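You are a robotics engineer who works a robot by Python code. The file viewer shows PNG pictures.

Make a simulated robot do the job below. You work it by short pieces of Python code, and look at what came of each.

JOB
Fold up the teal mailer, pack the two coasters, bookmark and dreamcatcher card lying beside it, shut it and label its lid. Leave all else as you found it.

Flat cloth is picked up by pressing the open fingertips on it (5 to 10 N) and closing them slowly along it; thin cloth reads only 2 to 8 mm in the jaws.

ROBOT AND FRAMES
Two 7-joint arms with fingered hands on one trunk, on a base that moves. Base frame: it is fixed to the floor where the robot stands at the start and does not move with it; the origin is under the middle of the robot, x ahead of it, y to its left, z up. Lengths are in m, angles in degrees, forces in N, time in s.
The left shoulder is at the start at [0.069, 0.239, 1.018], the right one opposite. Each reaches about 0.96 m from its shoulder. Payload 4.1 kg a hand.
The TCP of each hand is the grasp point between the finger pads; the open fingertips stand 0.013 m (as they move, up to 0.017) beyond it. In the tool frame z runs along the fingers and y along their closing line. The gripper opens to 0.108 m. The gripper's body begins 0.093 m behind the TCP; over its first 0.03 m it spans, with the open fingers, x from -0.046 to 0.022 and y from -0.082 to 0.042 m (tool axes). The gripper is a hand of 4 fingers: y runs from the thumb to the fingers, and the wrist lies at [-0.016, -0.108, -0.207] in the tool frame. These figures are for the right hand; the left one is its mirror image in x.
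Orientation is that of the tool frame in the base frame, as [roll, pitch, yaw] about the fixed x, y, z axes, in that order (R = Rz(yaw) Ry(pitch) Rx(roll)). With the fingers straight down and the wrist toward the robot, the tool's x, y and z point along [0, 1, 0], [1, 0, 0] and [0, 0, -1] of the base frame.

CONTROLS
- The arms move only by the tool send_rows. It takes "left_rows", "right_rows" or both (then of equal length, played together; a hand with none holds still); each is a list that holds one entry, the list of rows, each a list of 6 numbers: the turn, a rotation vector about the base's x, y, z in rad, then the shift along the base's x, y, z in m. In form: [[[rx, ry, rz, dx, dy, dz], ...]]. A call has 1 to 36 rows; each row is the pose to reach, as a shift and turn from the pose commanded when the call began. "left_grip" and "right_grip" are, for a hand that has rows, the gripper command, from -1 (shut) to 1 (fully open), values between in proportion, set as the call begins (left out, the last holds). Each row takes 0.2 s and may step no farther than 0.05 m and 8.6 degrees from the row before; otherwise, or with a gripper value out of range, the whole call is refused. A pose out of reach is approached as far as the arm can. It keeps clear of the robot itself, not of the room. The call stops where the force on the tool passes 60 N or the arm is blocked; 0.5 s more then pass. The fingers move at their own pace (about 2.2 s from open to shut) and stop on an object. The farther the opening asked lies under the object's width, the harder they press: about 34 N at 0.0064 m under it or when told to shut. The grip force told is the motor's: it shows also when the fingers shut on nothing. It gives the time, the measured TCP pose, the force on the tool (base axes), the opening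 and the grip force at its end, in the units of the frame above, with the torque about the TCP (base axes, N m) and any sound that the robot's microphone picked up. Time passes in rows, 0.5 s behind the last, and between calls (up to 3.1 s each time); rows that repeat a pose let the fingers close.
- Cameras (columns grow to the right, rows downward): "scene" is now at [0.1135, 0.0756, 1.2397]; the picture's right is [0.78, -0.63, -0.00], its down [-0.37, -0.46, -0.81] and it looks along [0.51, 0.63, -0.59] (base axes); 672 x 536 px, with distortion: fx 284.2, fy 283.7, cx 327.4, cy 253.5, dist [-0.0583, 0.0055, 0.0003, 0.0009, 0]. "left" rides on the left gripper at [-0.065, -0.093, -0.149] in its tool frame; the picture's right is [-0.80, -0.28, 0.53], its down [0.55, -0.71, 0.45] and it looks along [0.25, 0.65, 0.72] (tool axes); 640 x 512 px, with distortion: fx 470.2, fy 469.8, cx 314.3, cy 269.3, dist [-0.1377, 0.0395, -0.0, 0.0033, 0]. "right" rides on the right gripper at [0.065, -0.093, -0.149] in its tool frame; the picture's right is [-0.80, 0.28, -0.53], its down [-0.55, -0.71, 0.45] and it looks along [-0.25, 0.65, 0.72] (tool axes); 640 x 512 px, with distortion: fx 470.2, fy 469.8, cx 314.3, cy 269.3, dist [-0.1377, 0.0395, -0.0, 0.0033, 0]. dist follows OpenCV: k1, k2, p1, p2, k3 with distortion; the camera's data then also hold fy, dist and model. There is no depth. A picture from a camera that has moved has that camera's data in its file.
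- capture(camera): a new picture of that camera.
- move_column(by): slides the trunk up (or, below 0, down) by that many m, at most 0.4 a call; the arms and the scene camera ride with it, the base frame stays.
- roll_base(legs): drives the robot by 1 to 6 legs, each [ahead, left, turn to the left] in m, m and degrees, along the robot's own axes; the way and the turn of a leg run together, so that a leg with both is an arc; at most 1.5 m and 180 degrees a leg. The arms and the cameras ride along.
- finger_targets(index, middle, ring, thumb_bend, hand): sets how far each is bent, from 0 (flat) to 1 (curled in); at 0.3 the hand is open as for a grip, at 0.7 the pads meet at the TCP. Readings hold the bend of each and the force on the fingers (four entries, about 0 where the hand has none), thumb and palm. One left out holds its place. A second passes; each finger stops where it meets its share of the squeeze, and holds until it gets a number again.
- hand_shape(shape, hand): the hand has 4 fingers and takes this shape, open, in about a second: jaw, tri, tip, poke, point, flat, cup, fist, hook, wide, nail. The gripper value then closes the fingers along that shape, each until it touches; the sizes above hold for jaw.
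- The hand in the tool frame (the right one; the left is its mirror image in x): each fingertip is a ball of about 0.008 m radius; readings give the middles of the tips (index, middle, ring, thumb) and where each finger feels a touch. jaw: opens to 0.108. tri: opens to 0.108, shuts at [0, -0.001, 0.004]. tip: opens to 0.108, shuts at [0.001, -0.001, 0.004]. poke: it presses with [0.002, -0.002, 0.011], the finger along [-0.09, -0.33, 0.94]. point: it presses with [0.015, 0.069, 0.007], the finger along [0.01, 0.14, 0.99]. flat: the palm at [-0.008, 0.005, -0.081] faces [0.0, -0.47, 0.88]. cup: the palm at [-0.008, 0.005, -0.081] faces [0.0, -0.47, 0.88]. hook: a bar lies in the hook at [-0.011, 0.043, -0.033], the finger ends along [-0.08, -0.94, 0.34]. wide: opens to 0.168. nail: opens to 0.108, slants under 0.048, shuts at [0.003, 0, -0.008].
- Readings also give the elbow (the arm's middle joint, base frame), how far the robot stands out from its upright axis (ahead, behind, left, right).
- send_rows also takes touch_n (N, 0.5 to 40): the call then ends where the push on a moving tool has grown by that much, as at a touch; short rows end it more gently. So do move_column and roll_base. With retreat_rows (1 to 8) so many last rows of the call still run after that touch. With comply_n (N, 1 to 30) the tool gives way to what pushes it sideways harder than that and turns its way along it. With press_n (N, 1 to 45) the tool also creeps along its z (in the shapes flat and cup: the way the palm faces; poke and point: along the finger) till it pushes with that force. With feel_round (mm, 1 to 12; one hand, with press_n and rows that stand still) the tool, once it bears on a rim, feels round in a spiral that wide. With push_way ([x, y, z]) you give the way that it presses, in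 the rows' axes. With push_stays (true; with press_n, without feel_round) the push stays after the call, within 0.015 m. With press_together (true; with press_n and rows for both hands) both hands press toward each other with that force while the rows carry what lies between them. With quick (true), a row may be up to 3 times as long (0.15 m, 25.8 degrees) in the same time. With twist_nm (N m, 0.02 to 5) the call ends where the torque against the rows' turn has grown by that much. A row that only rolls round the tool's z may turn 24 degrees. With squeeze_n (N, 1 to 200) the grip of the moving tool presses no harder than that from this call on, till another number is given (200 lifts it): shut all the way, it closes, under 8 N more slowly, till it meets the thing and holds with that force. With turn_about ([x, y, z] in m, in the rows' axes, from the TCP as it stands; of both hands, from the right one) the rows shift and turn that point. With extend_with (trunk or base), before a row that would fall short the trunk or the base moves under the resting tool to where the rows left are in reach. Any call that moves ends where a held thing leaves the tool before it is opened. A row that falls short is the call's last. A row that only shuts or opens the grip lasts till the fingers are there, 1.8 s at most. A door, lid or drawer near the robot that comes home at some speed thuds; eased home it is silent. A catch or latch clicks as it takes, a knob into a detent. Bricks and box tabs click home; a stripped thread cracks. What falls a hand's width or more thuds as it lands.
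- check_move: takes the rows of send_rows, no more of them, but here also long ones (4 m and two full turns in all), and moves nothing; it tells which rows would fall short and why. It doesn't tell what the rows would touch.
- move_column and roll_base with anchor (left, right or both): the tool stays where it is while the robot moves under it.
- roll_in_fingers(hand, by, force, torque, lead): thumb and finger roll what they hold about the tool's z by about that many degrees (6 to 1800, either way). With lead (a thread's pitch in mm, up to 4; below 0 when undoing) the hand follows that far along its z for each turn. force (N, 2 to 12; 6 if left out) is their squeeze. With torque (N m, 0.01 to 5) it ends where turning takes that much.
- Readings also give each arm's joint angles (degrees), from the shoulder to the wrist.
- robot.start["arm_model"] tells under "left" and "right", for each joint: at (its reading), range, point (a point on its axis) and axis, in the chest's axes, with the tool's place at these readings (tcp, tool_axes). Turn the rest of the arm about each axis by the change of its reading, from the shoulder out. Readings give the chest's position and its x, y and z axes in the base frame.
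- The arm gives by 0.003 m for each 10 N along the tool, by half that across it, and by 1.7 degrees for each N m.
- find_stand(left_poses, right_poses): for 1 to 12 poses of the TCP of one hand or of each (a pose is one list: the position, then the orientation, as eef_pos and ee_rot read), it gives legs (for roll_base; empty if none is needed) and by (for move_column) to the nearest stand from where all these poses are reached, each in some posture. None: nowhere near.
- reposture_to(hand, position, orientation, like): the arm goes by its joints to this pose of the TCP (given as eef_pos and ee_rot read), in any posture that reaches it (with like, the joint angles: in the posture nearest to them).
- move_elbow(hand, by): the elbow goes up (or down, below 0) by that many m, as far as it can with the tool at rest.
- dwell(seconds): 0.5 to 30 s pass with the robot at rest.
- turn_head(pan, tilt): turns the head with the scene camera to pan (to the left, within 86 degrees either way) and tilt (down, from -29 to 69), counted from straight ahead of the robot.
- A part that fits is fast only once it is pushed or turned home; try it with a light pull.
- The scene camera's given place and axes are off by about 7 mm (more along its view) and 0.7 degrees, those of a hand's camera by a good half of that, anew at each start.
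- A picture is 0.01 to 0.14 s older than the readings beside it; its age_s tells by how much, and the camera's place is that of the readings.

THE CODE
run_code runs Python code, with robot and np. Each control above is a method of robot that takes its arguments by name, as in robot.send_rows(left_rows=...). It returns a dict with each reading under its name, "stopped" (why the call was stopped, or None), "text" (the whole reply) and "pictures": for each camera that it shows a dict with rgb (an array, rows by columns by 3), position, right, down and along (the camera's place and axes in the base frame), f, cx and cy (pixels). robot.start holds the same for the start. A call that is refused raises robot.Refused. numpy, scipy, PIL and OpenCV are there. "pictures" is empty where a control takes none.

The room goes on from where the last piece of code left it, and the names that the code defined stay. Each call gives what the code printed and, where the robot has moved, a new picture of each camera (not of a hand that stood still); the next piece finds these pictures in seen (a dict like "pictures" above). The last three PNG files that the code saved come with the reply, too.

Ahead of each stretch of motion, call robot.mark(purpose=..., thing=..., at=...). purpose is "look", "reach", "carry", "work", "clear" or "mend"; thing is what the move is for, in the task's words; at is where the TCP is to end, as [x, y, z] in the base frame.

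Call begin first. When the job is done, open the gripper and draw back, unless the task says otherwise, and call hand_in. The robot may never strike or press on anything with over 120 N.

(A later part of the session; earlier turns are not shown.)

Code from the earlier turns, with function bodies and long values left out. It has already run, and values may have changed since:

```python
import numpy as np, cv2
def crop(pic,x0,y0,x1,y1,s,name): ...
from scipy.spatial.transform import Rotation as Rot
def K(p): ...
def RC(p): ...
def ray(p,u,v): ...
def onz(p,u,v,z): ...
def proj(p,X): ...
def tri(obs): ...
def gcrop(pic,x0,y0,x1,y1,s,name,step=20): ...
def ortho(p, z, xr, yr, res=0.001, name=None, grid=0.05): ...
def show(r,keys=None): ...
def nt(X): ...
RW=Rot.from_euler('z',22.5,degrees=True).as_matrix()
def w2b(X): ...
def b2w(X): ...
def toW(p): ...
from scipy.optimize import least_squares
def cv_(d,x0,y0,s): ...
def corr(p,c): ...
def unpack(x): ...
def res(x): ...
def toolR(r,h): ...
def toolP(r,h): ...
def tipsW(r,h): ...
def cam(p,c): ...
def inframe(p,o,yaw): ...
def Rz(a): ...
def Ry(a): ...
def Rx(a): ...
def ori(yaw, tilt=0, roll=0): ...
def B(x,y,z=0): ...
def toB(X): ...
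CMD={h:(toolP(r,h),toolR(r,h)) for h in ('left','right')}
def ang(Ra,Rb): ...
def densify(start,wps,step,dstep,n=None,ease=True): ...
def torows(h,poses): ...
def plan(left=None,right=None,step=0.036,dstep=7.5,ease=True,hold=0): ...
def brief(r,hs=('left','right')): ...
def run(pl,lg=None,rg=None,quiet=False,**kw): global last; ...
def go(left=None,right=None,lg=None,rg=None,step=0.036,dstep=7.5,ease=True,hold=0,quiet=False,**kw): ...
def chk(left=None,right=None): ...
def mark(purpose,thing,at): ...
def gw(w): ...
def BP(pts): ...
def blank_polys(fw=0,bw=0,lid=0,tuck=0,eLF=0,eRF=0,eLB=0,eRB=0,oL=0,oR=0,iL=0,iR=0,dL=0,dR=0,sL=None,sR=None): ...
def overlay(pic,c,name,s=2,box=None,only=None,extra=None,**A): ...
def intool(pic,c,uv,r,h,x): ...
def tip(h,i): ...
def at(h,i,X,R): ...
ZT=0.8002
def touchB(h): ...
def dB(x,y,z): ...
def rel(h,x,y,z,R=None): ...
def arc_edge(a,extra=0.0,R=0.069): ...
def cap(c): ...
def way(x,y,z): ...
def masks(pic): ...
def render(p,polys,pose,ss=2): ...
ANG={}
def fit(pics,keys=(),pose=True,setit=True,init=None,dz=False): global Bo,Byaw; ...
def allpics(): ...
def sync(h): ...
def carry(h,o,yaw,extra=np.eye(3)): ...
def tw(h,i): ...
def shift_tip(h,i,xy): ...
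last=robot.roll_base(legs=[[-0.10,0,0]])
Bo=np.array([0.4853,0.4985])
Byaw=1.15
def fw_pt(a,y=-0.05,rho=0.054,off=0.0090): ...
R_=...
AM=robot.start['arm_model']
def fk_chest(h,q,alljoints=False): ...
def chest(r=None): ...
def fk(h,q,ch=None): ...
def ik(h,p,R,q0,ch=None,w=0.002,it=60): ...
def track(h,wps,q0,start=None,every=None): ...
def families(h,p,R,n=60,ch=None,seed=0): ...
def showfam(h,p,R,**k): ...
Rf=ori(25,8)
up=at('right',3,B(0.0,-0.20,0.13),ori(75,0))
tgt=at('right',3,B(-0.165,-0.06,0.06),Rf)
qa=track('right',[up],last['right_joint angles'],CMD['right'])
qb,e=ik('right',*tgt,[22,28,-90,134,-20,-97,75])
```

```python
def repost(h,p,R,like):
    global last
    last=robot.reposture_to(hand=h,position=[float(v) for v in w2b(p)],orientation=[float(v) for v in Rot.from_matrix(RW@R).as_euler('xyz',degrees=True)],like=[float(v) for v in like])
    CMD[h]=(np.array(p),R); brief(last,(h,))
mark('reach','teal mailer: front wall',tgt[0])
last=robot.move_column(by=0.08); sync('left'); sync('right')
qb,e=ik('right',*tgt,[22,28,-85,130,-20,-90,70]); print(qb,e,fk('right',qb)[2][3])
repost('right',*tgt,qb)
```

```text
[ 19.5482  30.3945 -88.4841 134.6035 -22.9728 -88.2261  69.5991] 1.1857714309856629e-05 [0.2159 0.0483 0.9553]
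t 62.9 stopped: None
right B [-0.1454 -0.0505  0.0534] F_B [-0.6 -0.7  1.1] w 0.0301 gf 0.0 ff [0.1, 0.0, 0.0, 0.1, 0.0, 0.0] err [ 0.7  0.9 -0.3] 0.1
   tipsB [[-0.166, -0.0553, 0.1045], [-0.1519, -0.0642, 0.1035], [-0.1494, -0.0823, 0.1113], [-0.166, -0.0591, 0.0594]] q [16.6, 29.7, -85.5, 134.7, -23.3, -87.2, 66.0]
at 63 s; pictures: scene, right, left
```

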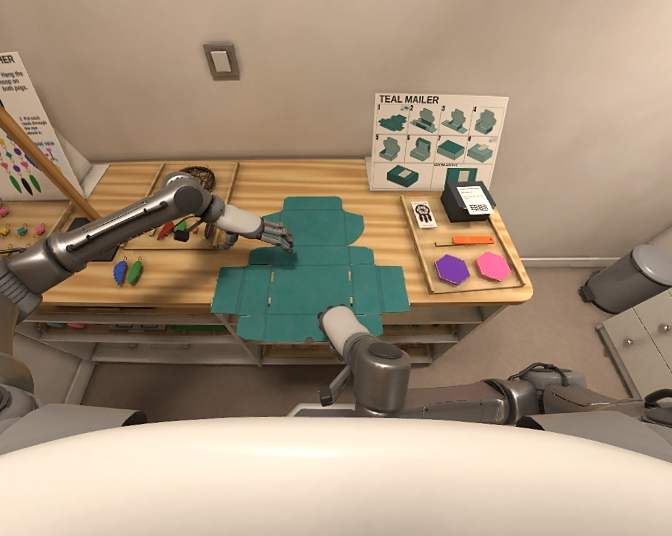

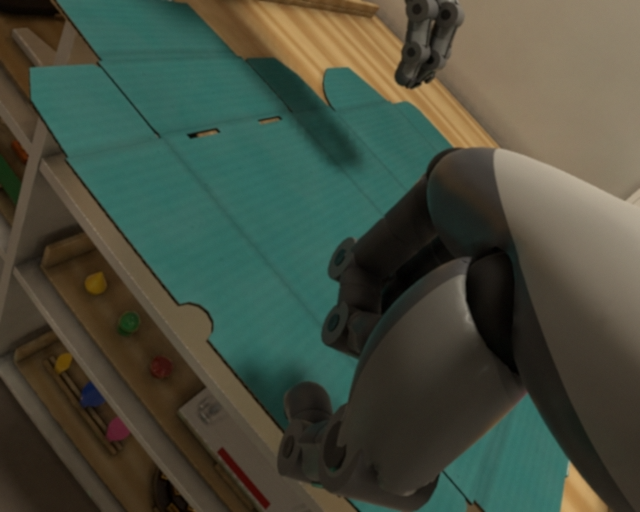

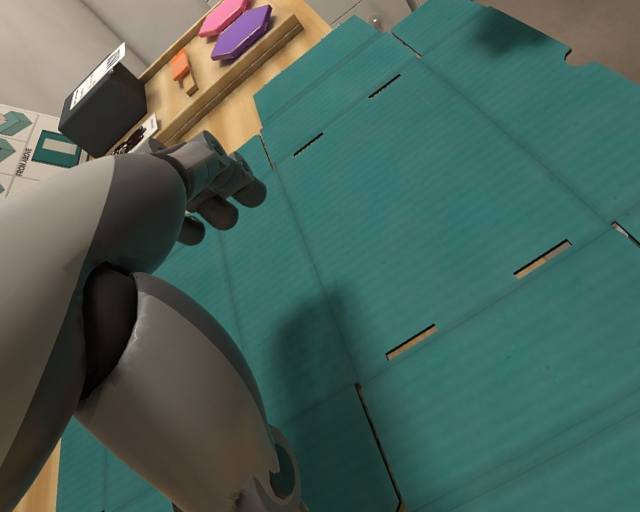

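```python
Rl=ori(Byaw-90,-3.5)
mark('reach','teal mailer: base and front wall',at('right',3,fw_pt(0),Rf)[0])
go(left=[at('left',1,B(0.005,0.03,0.016),Rl)],right=[at('right',3,B(-0.166,-0.055,-0.008),Rf),at('right',3,B(-0.158,-0.05,-0.018),Rf),at('right',3,B(-0.130,-0.05,-0.018),Rf)],step=0.025)
go(left=[rel('left',0,0,-0.010)],step=0.005,ease=False,touch_n=3,quiet=True)
go(left=[rel('left',0,0,0)],hold=2,press_n=12,push_stays=True,push_way=[0,0,-1])
mark('work','teal mailer: front wall',at('right',3,fw_pt(30),Rf)[0])
go(right=[at('right',3,fw_pt(a),Rf) for a in (0,10,20,30)],step=0.008,hold=2)
print(touchB('left'),touchB('right'))
```

```text
t 64.5 stopped: None
left B [-0.0058  0.1221  0.005 ] F_B [-0.   0.9  0.1] w 0.168 gf 0.1 ff [0.1, 0.0, 0.1, 0.1, 0.1, 0.0] err [-1.1 -1.   1.7] 0.3
   tipsB [[-0.0155, 0.0291, 0.0176], [0.0035, 0.029, 0.0176], [0.0222, 0.0289, 0.0216], [0.0057, 0.2109, 0.0271]] q [28.7, 53.7, -55.3, 118.4, 70.1, -56.8, -32.1]
right B [-0.1084 -0.0417 -0.0234] F_B [-0.2 -0.4  0.2] w 0.0301 gf 0.1 ff [0.0, 0.3, 0.1, 0.0, 0.1, 0.0] err [ 1.  -0.3  0.6] 0.2
   tipsB [[-0.129, -0.0464, 0.0277], [-0.1144, -0.0539, 0.0268], [-0.1123, -0.0734, 0.0345], [-0.129, -0.0504, -0.0173]] q [17.1, 29.5, -84.0, 119.5, -22.7, -73.2, 70.8]
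  * left joints allow a turn about the tool's z of [220.0, -160.0]
  * right joints allow a turn about the tool's z of [90.0, -130.0]
t 66.6 stopped: None
left B [-0.0044  0.1219 -0.0054] F_B [-0.4  2.6  6.9] w 0.1681 gf 0.2 ff [0.2, 7.0, 0.1, 0.0, 0.0, 0.0] err [-0.   0.2  1.9] 0.0
   tipsB [[-0.0141, 0.0292, 0.0093], [0.0053, 0.0284, 0.011], [0.0236, 0.0291, 0.0134], [0.0071, 0.2112, 0.0147]] q [27.9, 53.2, -55.4, 116.6, 70.7, -55.0, -34.6]
  * left_mean force [-0.77, 1.67, 6.31]
  * left_still pressing with 12
  * left_touch [None, [0.0115, 0.0957, -0.0125], None, None]
  * right_mean force [-0.3, -0.13, 0.49]
  * right_touch [None, [-0.0106, 0.0022, -0.0247], None, None]
  * left joints allow a turn about the tool's z of [220.0, -160.0]
t 68.3 stopped: None
right B [-0.1041 -0.0405  0.0131] F_B [-0.5 -0.3 -5.2] w 0.031 gf 2.0 ff [0.1, 0.0, 0.0, 0.0, 4.3, 0.0] err [ 1.1  0.8 -1.1] 0.4
   tipsB [[-0.125, -0.0455, 0.0641], [-0.1099, -0.0534, 0.0629], [-0.1083, -0.0724, 0.0709], [-0.1249, -0.0497, 0.0189]] q [18.4, 29.3, -82.4, 125.0, -20.3, -78.1, 67.8]
  * left_mean force [-1.9, 3.37, 12.76]
  * left_still pressing with 12
  * left_touch [None, [0.0061, 0.0975, -0.0121], None, None]
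  * right_mean force [0.82, -1.15, -4.76]
  * right_touch [None, None, None, [-0.0027, -0.03, -0.0206]]
  * right joints allow a turn about the tool's z of [80.0, -130.0]
[None, [0.0011, 0.0226, 0.0054], None, None] [None, None, None, [-0.1328, -0.0563, 0.0292]]
at 68 s; pictures: scene, right, left
```

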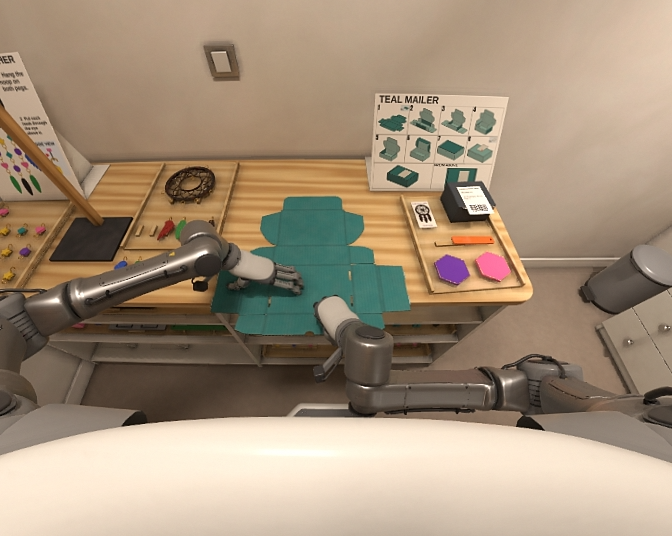

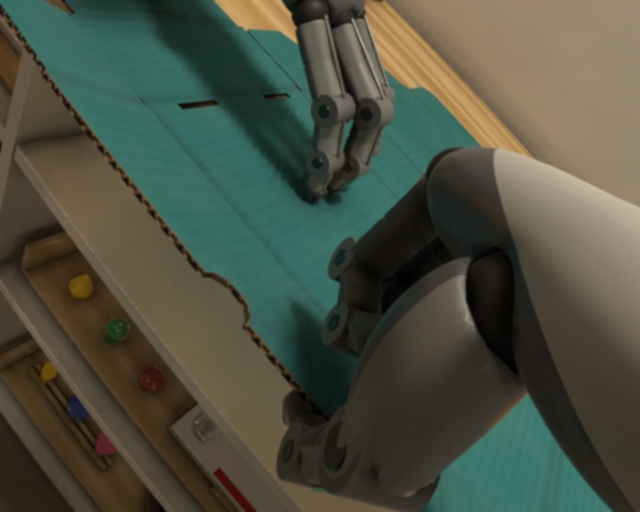

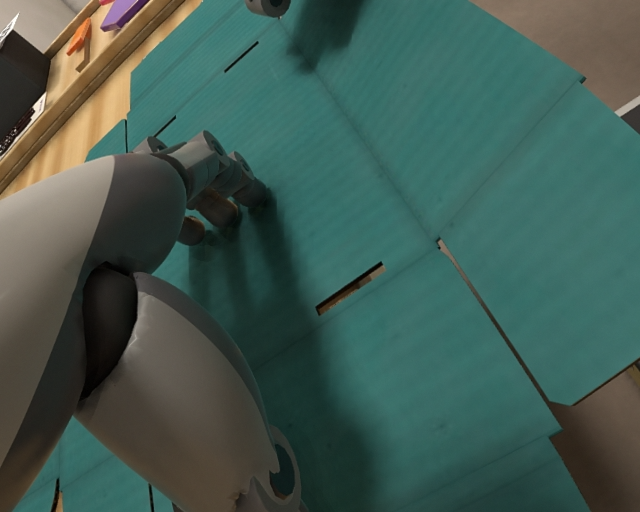

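```python
sync('left')
go(left=[rel('left',0,0,0)],hold=2,press_n=22,push_stays=True,push_way=[0,0,-1])
mark('work','teal mailer: front wall',at('right',3,fw_pt(65),Rf)[0])
go(right=[at('right',3,fw_pt(a),Rf) for a in (40,50,65)],step=0.008,hold=2)
print(touchB('left'),touchB('right'))
PP=allpics(); fit(PP,['fw'],init={'fw':60})
```

```text
t 69.3 stopped: None
left B [-0.0027  0.1201 -0.0086] F_B [-1.6  5.1 19.6] w 0.1681 gf 0.1 ff [0.2, 17.2, 0.0, 0.1, 2.1, 0.0] err [-0.2  0.5  5. ] 0.0
   tipsB [[-0.012, 0.029, 0.009], [0.0055, 0.0278, 0.0105], [0.0251, 0.0278, 0.0129], [0.0085, 0.2108, 0.01]] q [27.3, 53.1, -55.1, 116.0, 71.7, -53.5, -36.2]
  * left_mean force [-2.68, 3.05, 16.85]
  * left_still pressing with 22
  * left_touch [None, [0.0096, 0.097, -0.0115], None, [0.0092, -0.0899, -0.01]]
  * right_mean force [0.96, -0.03, -5.47]
  * right_touch [None, None, None, [-0.002, -0.0274, -0.0192]]
  * left joints allow a turn about the tool's z of [220.0, -130.0]
t 71.3 stopped: None
right B [-0.0852 -0.0394  0.04  ] F_B [-2.1 -1.6 -6.1] w 0.0324 gf 1.9 ff [0.1, 0.0, 0.0, 0.0, 4.5, 0.0] err [-0.6  1.5 -0.2] 0.2
   tipsB [[-0.1061, -0.0443, 0.091], [-0.091, -0.0523, 0.0898], [-0.0894, -0.0712, 0.0979], [-0.1076, -0.0494, 0.0432]] q [21.6, 29.0, -80.1, 127.6, -15.7, -81.2, 66.3]
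  * left_mean force [-2.94, 2.46, 21.82]
  * left_still pressing with 22
  * left_touch [None, [0.0086, 0.097, -0.0126], None, [0.0099, -0.09, -0.0093]]
  * right_mean force [-1.61, -1.58, -5.09]
  * right_touch [None, None, None, [-0.0015, -0.0192, -0.0103]]
  * right joints allow a turn about the tool's z of [70.0, -120.0]
[None, [0.0052, 0.0228, 0.0033], None, [0.0077, 0.2098, 0.0017]] [None, None, None, [-0.1034, -0.0491, 0.0475]]
fit [0.4864 0.499  1.3253] {'fw': np.float64(58.6)} cost 16277 -> 15655
at 71 s; pictures: scene, right
```

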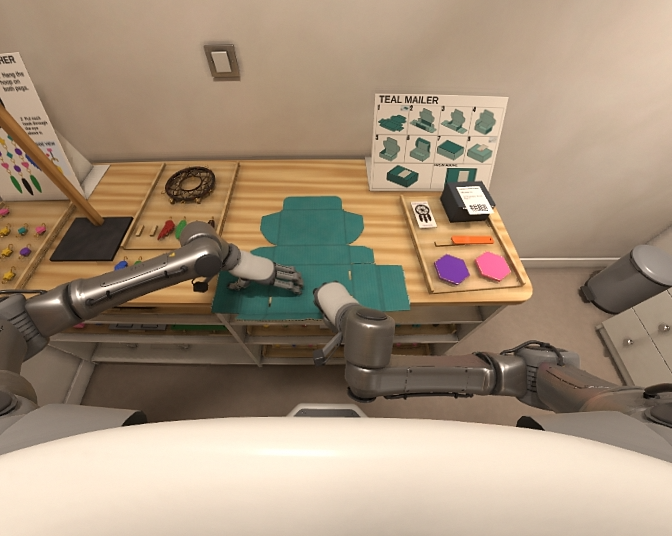

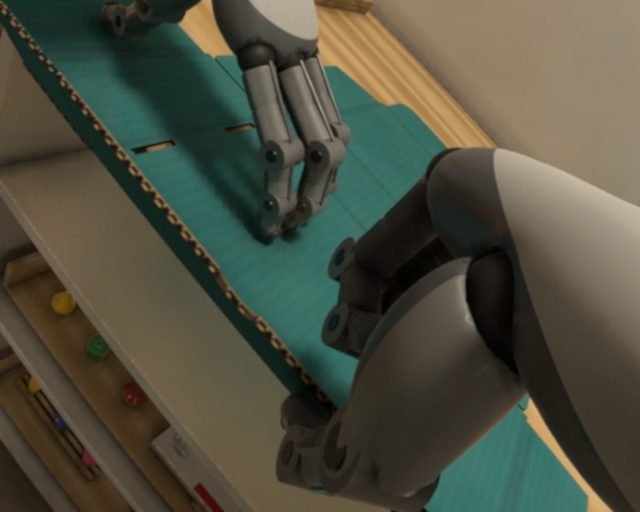

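```python
mark('work','teal mailer: front wall',at('right',3,fw_pt(112),Rf)[0])
go(right=[at('right',3,fw_pt(a),Rf) for a in (80,95,112)],step=0.01,hold=1)
print(touchB('left'),touchB('right'))
PP=allpics(); fit(PP,['fw'],init={'fw':104}); overlay(PP['right'],'right','a.png',**ANG)
mark('clear','teal mailer: front wall',at('right',3,B(-0.115,-0.06,0.055),Rf)[0])
go(right=[at('right',3,fw_pt(90),Rf),at('right',3,B(-0.118,-0.06,0.053),Rf)],step=0.015)
print(touchB('left'),touchB('right'))
PP=allpics(); fit(PP,['fw'],init={'fw':80}); overlay(PP['right'],'right','b.png',**ANG);overlay(PP['left'],'left','c.png',**ANG)
```

```text
t 73.1 stopped: None
right B [-0.0422 -0.0407  0.0529] F_B [-4.5 -0.3 -0.1] w 0.032 gf 2.0 ff [0.1, 0.0, 0.0, 0.1, 4.2, 0.0] err [-2.  -0.6  1.8] 0.1
   tipsB [[-0.0629, -0.0455, 0.104], [-0.0479, -0.0535, 0.1027], [-0.0464, -0.0725, 0.1107], [-0.0646, -0.0506, 0.0562]] q [26.2, 29.0, -75.9, 125.5, -8.7, -79.7, 65.1]
  * left_still pressing with 22
  * left_touch [None, [0.0078, 0.0962, -0.0121], None, [0.0113, -0.0898, -0.0096]]
  * right_touch [None, None, None, [-0.0062, -0.0195, 0.0018]]
  * right joints allow a turn about the tool's z of [70.0, -110.0]
[None, [0.0018, 0.0213, 0.0044], None, [0.0071, 0.2073, 0.0036]] [None, None, None, [-0.0572, -0.054, 0.0484]]
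fit [0.4869 0.4996 1.482 ] {'fw': np.float64(110.0)} cost 18307 -> 18107
t 74.6 stopped: None
right B [-0.095  -0.0517  0.0506] F_B [ 0.1  0.4 -0.3] w 0.0305 gf 0.6 ff [0.1, 0.0, 0.1, 0.0, 0.3, 0.1] err [ 0.7 -1.5  0.9] 0.2
   tipsB [[-0.1158, -0.0564, 0.1016], [-0.1008, -0.0645, 0.1004], [-0.0993, -0.0835, 0.1085], [-0.1155, -0.0601, 0.0566]] q [21.2, 30.4, -80.3, 130.7, -15.8, -82.9, 65.9]
  * left_still pressing with 22
  * left_touch [None, [0.0092, 0.0958, -0.0113], None, [0.0102, -0.0893, -0.01]]
  * right joints allow a turn about the tool's z of [70.0, -120.0]
[None, [0.0033, 0.0211, 0.0038], None, [0.0062, 0.2062, 0.0038]] []
fit [0.485  0.4999 1.2773] {'fw': np.float64(63.8)} cost 47413 -> 16150
at 75 s; pictures: scene, right, a.png, b.png, c.png
```

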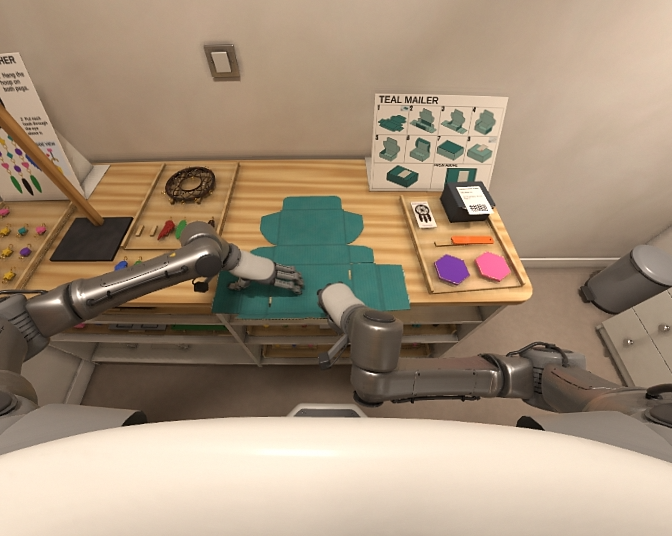

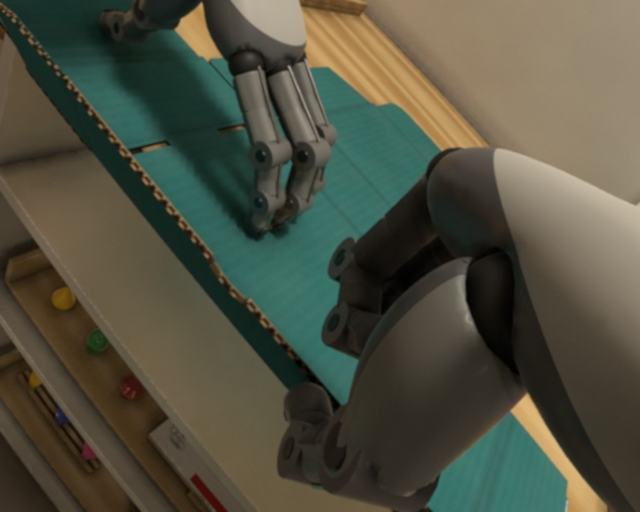

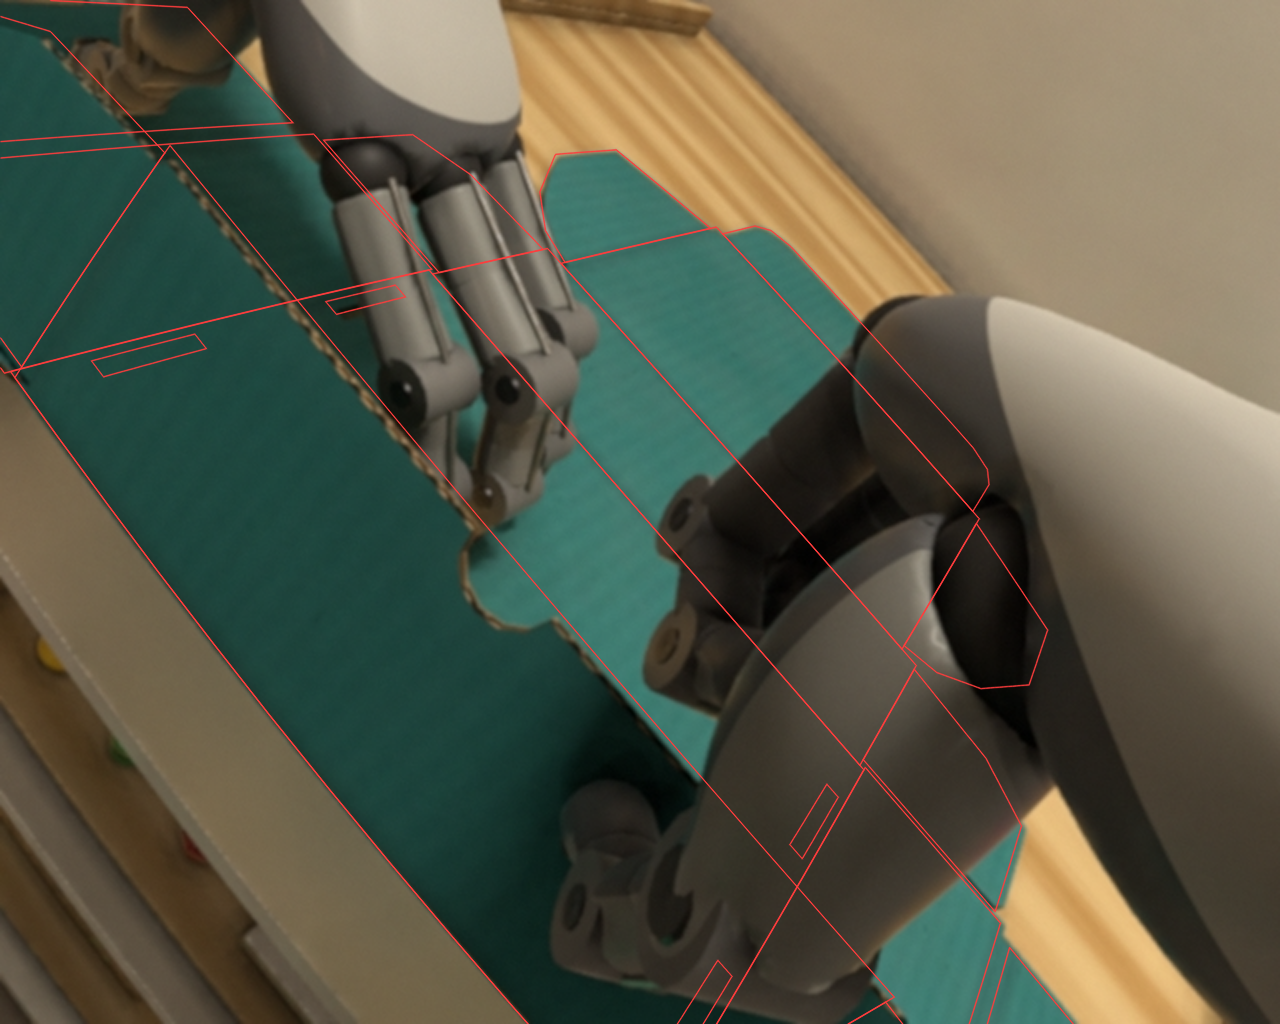

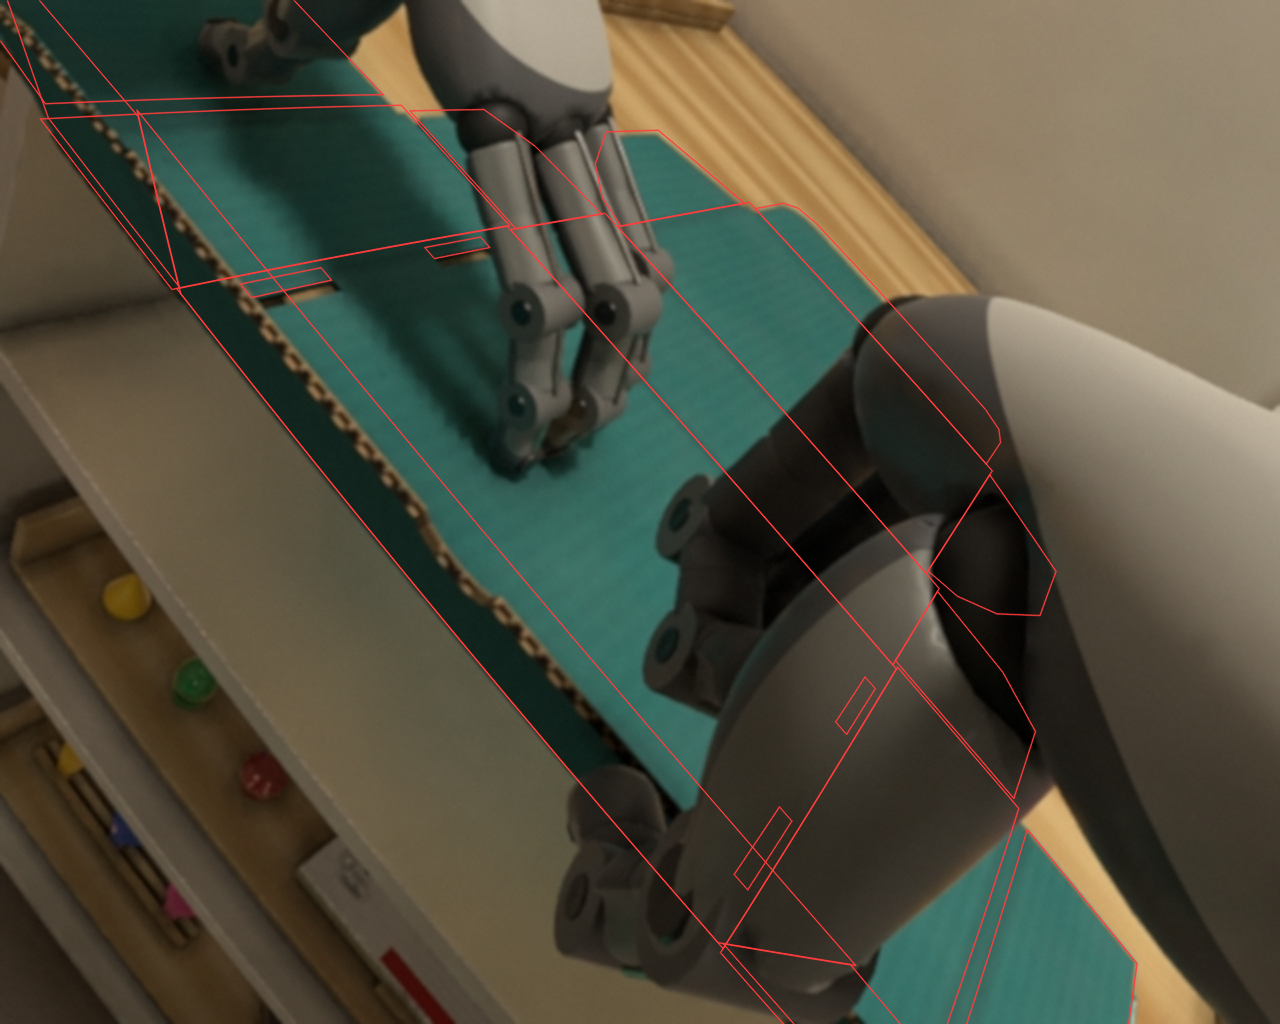

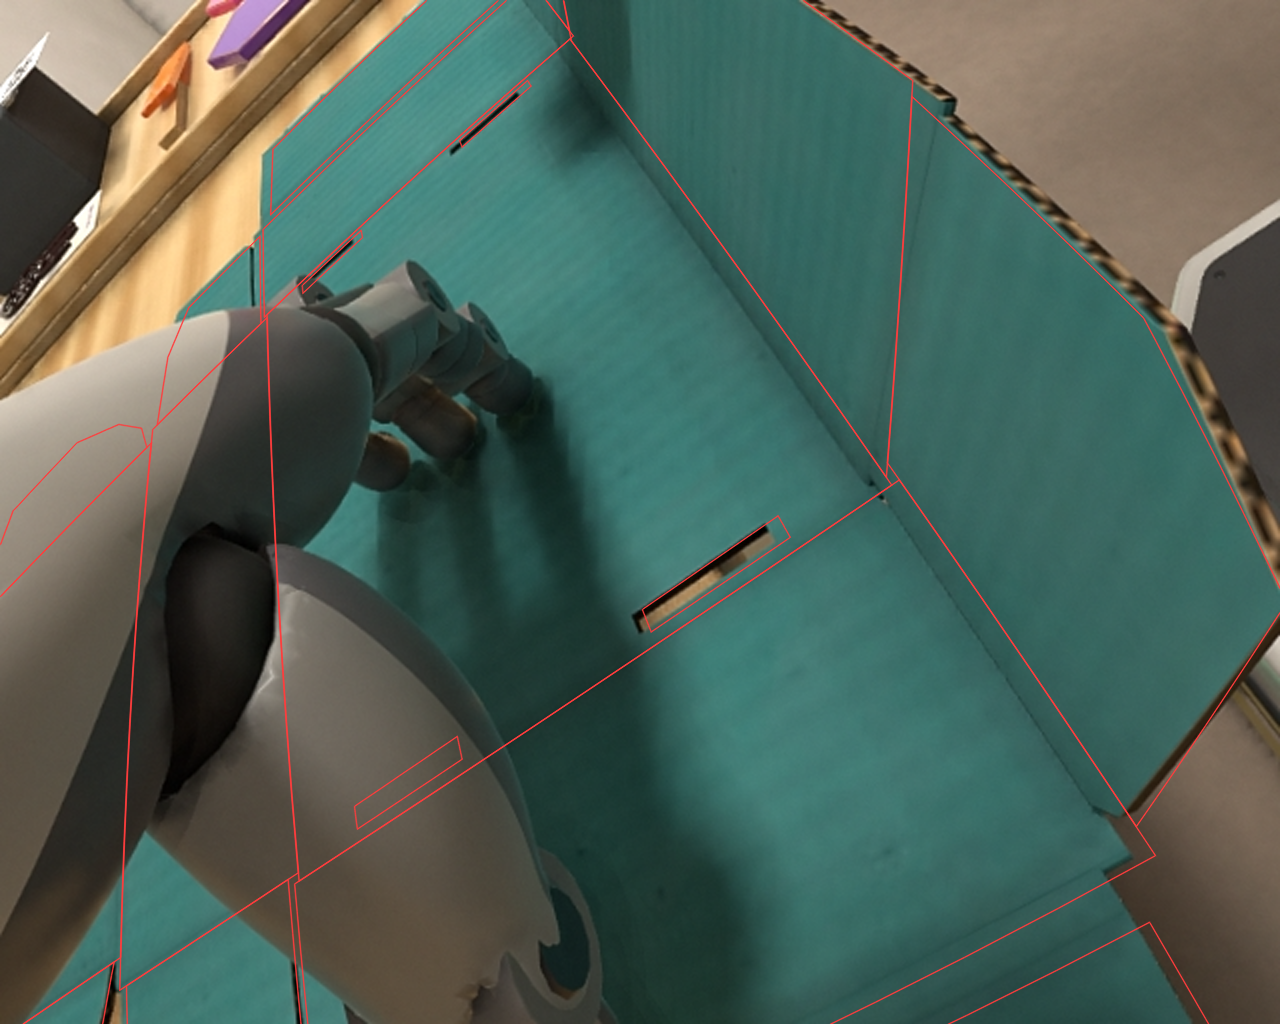

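```python
def panel_tf(fw=0,bw=0,lid=0,tuck=0,eLF=0,eRF=0,eLB=0,eRB=0,oL=0,oR=0,iL=0,iR=0,dL=0,dR=0,sL=None,sR=None):
    z=0.0015
    def rot(c,axis,a):
        R=Rot.from_rotvec(np.radians(a)*np.array(axis,float)).as_matrix(); T=np.eye(4); T[:3,:3]=R; T[:3,3]=np.array(c)-R@np.array(c); return T
    T={'base':np.eye(4)}
    T['fw']=rot((-.0745,0,z),(0,1,0),fw); T['bw']=rot((.0745,0,z),(0,-1,0),bw); T['lid']=T['bw']@rot((.1445,0,z),(0,-1,0),lid); T['tuck']=T['lid']@rot((.29,0,z),(0,-1,0),tuck)
    for s,n,ef,eb,o,i,d,st in ((1,'L',eLF,eLB,oL,iL,dL,sL),(-1,'R',eRF,eRB,oR,iR,dR,sR)):
        if st is None: st=i/2
        T['eF'+n]=T['fw']@rot((0,s*.111,z),(s,0,0),ef);T['eB'+n]=T['bw']@rot((0,s*.111,z),(s,0,0),eb);T['d'+n]=T['lid']@rot((0,s*.1025,z),(s,0,0),d)
        T['o'+n]=rot((0,s*.113,z),(s,0,0),o);T['s'+n]=T['o'+n]@rot((0,s*.1835,z),(s,0,0),st);T['i'+n]=T['s'+n]@rot((0,s*.19,z),(s,0,0),i-st)
    return T
def mp(panel,x,y,dz=0,**A):
    a=dict(ANG);a.update(A); return (panel_tf(**a)[panel]@np.array([x,y,0.0015+dz,1]))[:3]
def pfit(obs,keys=(),pose=True,setit=True,init=None):
    # obs: (cam, pic, panel, (x,y[,dz]), (u,v)) point, or (cam,pic,panel,((x,y),(x,y)),(u,v)) point on a line
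    global Bo,Byaw
    A=dict(ANG);A.update(init or {}); cs=[cam(o[1],o[0]) for o in obs]
    def un(x):
        po=np.r_[Bo,Byaw]+(x[:3]*[.001,.001,.3] if pose else 0); a=dict(A)
        for i,k in enumerate(keys): a[k]=(A.get(k) or 0)+x[3+i]
        return po,a
    def f(x):
        po,a=un(x);T=panel_tf(**a);out=[]
        W=lambda pn,q:np.r_[po[:2],ZT]+Rz(po[2])@(T[pn]@np.array([q[0],q[1],0.0015+(q[2] if len(q)>2 else 0),1]))[:3]
        for o,p in zip(obs,cs):
            d=ray(p,*o[4]); g=0.6 if o[0]=='scene' else 1
            if np.ndim(o[3][0])==0:
                v=W(o[2],o[3])-p['position']; e=np.cross(d,v); out+=list(e*1000*g)
            else:
                a_,b_=W(o[2],o[3][0]),W(o[2],o[3][1]); n=np.cross(d,b_-a_); out.append(g*1000*(a_-p['position'])@n/np.linalg.norm(n))
        return np.r_[out,x[:3]*0.05,x[3:]*0.003]
    s=least_squares(f,np.zeros(3+len(keys))); po,a=un(s.x)
    sd=np.sqrt(np.diag(np.linalg.inv(s.jac.T@s.jac)))
    print('pfit',po.round(4),{k:(round(float(a[k]),1),round(float(sd[3+i]),1)) for i,k in enumerate(keys)},'res',np.round(s.fun[:-3-len(keys)],1))
    if setit: Bo=po[:2].copy();Byaw=float(po[2]);ANG.update({k:float(a[k]) for k in keys})
def o2(c,pic,lst,s=2,x0=0,y0=0): return [(c,pic,pn,q,(x0+u/s-.5,y0+v/s-.5)) for pn,q,(u,v) in lst]
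TOPF=((-.1435,-.1),(-.1435,.1))
obsR=o2('right',PP['right'],[('fw',(-.1435,.011),(430,515)),('fw',(-.1435,-.011),(497,603)),('fw',TOPF,(200,245)),('fw',TOPF,(600,730)),('base',(-.024,.107),(337,289)),('base',(.024,.107),(440,263)),('dL',(.263,.1625),(660,134)),('iR',(.0685,-.2565),(1135,965)),('fw',((-.0745,-.1,-.001),(-.0745,.1,-.001)),(300,443))])
obsL=o2('left',PP['left'],[('fw',(-.1435,.111),(950,100)),('fw',TOPF,(815,5)),('eFL',(-.1385,.155),(1168,318)),('base',(-.024,.107),(640,624)),('base',(-.055,.107),(772,534)),('base',(.055,-.107),(304,284)),('base',(-.024,-.107),(452,153)),('iR',(.0685,-.2565),(263,153)),('oL',(-.076,.1835),(1129,858))])
pfit(obsR,['fw'],setit=False);pfit(obsL,['fw','eLF'],setit=False);pfit(obsR+obsL,['fw','eLF'])
```

```text
pfit [0.4863 0.4945 1.8765] {'fw': (57.5, 0.6)} res [ 0.8  1.   1.  -0.  -0.1 -0.  -0.   0.9  0.4 -0.5  0.1 -0.1  0.4  0.2  0.2 -0.5  0.1 -2.4 -2.6 -0.9 -0.7]
pfit [0.4877 0.4997 1.3065] {'fw': (58.3, 1.0), 'eLF': (0.3, 2.1)} res [-2.2  0.6  0.1 -1.3 -0.   0.  -0.  -0.4 -0.9  0.6 -0.5 -0.1  0.   0.8 -1.4  4.1 -0.6  0.5 -1.5  1.5  1.  -1.9  0.8  0.2 -0. ]
pfit [0.4881 0.4969 1.4327] {'fw': (56.5, 0.4), 'eLF': (0.4, 1.9)} res [ 3.   0.8  3.   2.3 -0.2  2.1  0.7  0.9  2.1 -2.   0.7  1.2 -1.   0.8  0.4 -1.5 -0.6 -1.5 -2.5  0.3  1.  -3.1  1.3 -0.5 -2.4 -1.8  1.  -0.1 -2.5 -1.  -0.3
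 -2.7 -0.2 -0.4 -0.2 -1.6  3.6 -1.6  0.3 -1.5  0.8  0.8 -1.9 -2.   0.3 -0.1]
at 75 s; pictures: none, as the robot has not moved
```

```python
Bo=np.array([0.487,0.497]);Byaw=1.5
sync('left'); Rl=ori(Byaw-90,-1.5)
mark('work','teal mailer: hold the base down',at('left',1,B(0.04,0.035,0.01),Rl)[0])
go(left=[at('left',1,B(0.012,0.03,0.017),Rl),at('left',1,B(0.038,0.035,0.017),Rl),at('left',1,B(0.04,0.035,0.009),Rl)],step=0.012,quiet=True)
go(left=[rel('left',0,0,0)],hold=2,press_n=16,push_stays=True,push_way=[0,0,-1],quiet=True)
mark('work','teal mailer: front wall',at('right',3,fw_pt(147),Rf)[0])
go(right=[at('right',3,fw_pt(a),Rf) for a in (70,90,110,130,147)],step=0.012,hold=4)
print(touchB('left'),touchB('right'))
PA=allpics()
mark('clear','teal mailer: front wall',at('right',3,B(-0.115,-0.06,0.055),Rf)[0])
go(right=[at('right',3,fw_pt(120),Rf),at('right',3,fw_pt(95),Rf),at('right',3,B(-0.112,-0.065,0.052),Rf)],step=0.018)
print(touchB('left'),touchB('right'))
PP=allpics()
ANG['fw']=142; overlay(PA['right'],'right','a.png',**ANG)
ANG['fw']=85; overlay(PP['right'],'right','b.png',**ANG);overlay(PP['left'],'left','c.png',**ANG)
```

```text
t 80.2 stopped: None
right B [-0.0153 -0.0412  0.0357] F_B [-9.1 -1.   6.4] w 0.0308 gf 5.7 ff [0.1, 0.1, 0.0, 0.1, 11.7, 0.0] err [-1.7  0.4  3.8] 0.2
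   tipsB [[-0.0358, -0.0458, 0.0869], [-0.0208, -0.0539, 0.0856], [-0.0193, -0.0729, 0.0936], [-0.0362, -0.0499, 0.0404]] q [27.7, 29.6, -74.8, 120.6, -6.4, -74.8, 65.4]
  * left_mean force [2.02, 1.47, 15.35]
  * left_still pressing with 16
  * left_touch [None, [0.0109, 0.097, -0.0117], None, None]
  * right_mean force [-7.86, -4.51, 7.25]
  * right_touch [None, None, None, [-0.0064, -0.0182, -0.0001]]
  * right joints allow a turn about the tool's z of [80.0, -100.0]
[None, [0.0425, 0.0314, 0.0025], None, None] [None, None, None, [-0.0293, -0.0542, 0.0333]]
t 81.9 stopped: None
right B [-0.0914 -0.0565  0.0483] F_B [-0.4 -0.1 -0.5] w 0.0297 gf 0.1 ff [0.0, 0.1, 0.0, 0.1, 0.0, 0.0] err [-0.3 -0.3  0.9] 0.2
   tipsB [[-0.112, -0.0612, 0.0994], [-0.0971, -0.0693, 0.0982], [-0.0955, -0.0882, 0.1062], [-0.1117, -0.0657, 0.0556]] q [21.0, 31.6, -79.7, 130.7, -15.4, -81.6, 65.8]
  * left_still pressing with 16
  * left_touch [None, [0.0106, 0.0954, -0.0114], None, None]
  * right joints allow a turn about the tool's z of [70.0, -120.0]
[None, [0.0425, 0.0324, 0.0025], None, None] []
at 82 s; pictures: scene, right, left, a.png, b.png, c.png
```

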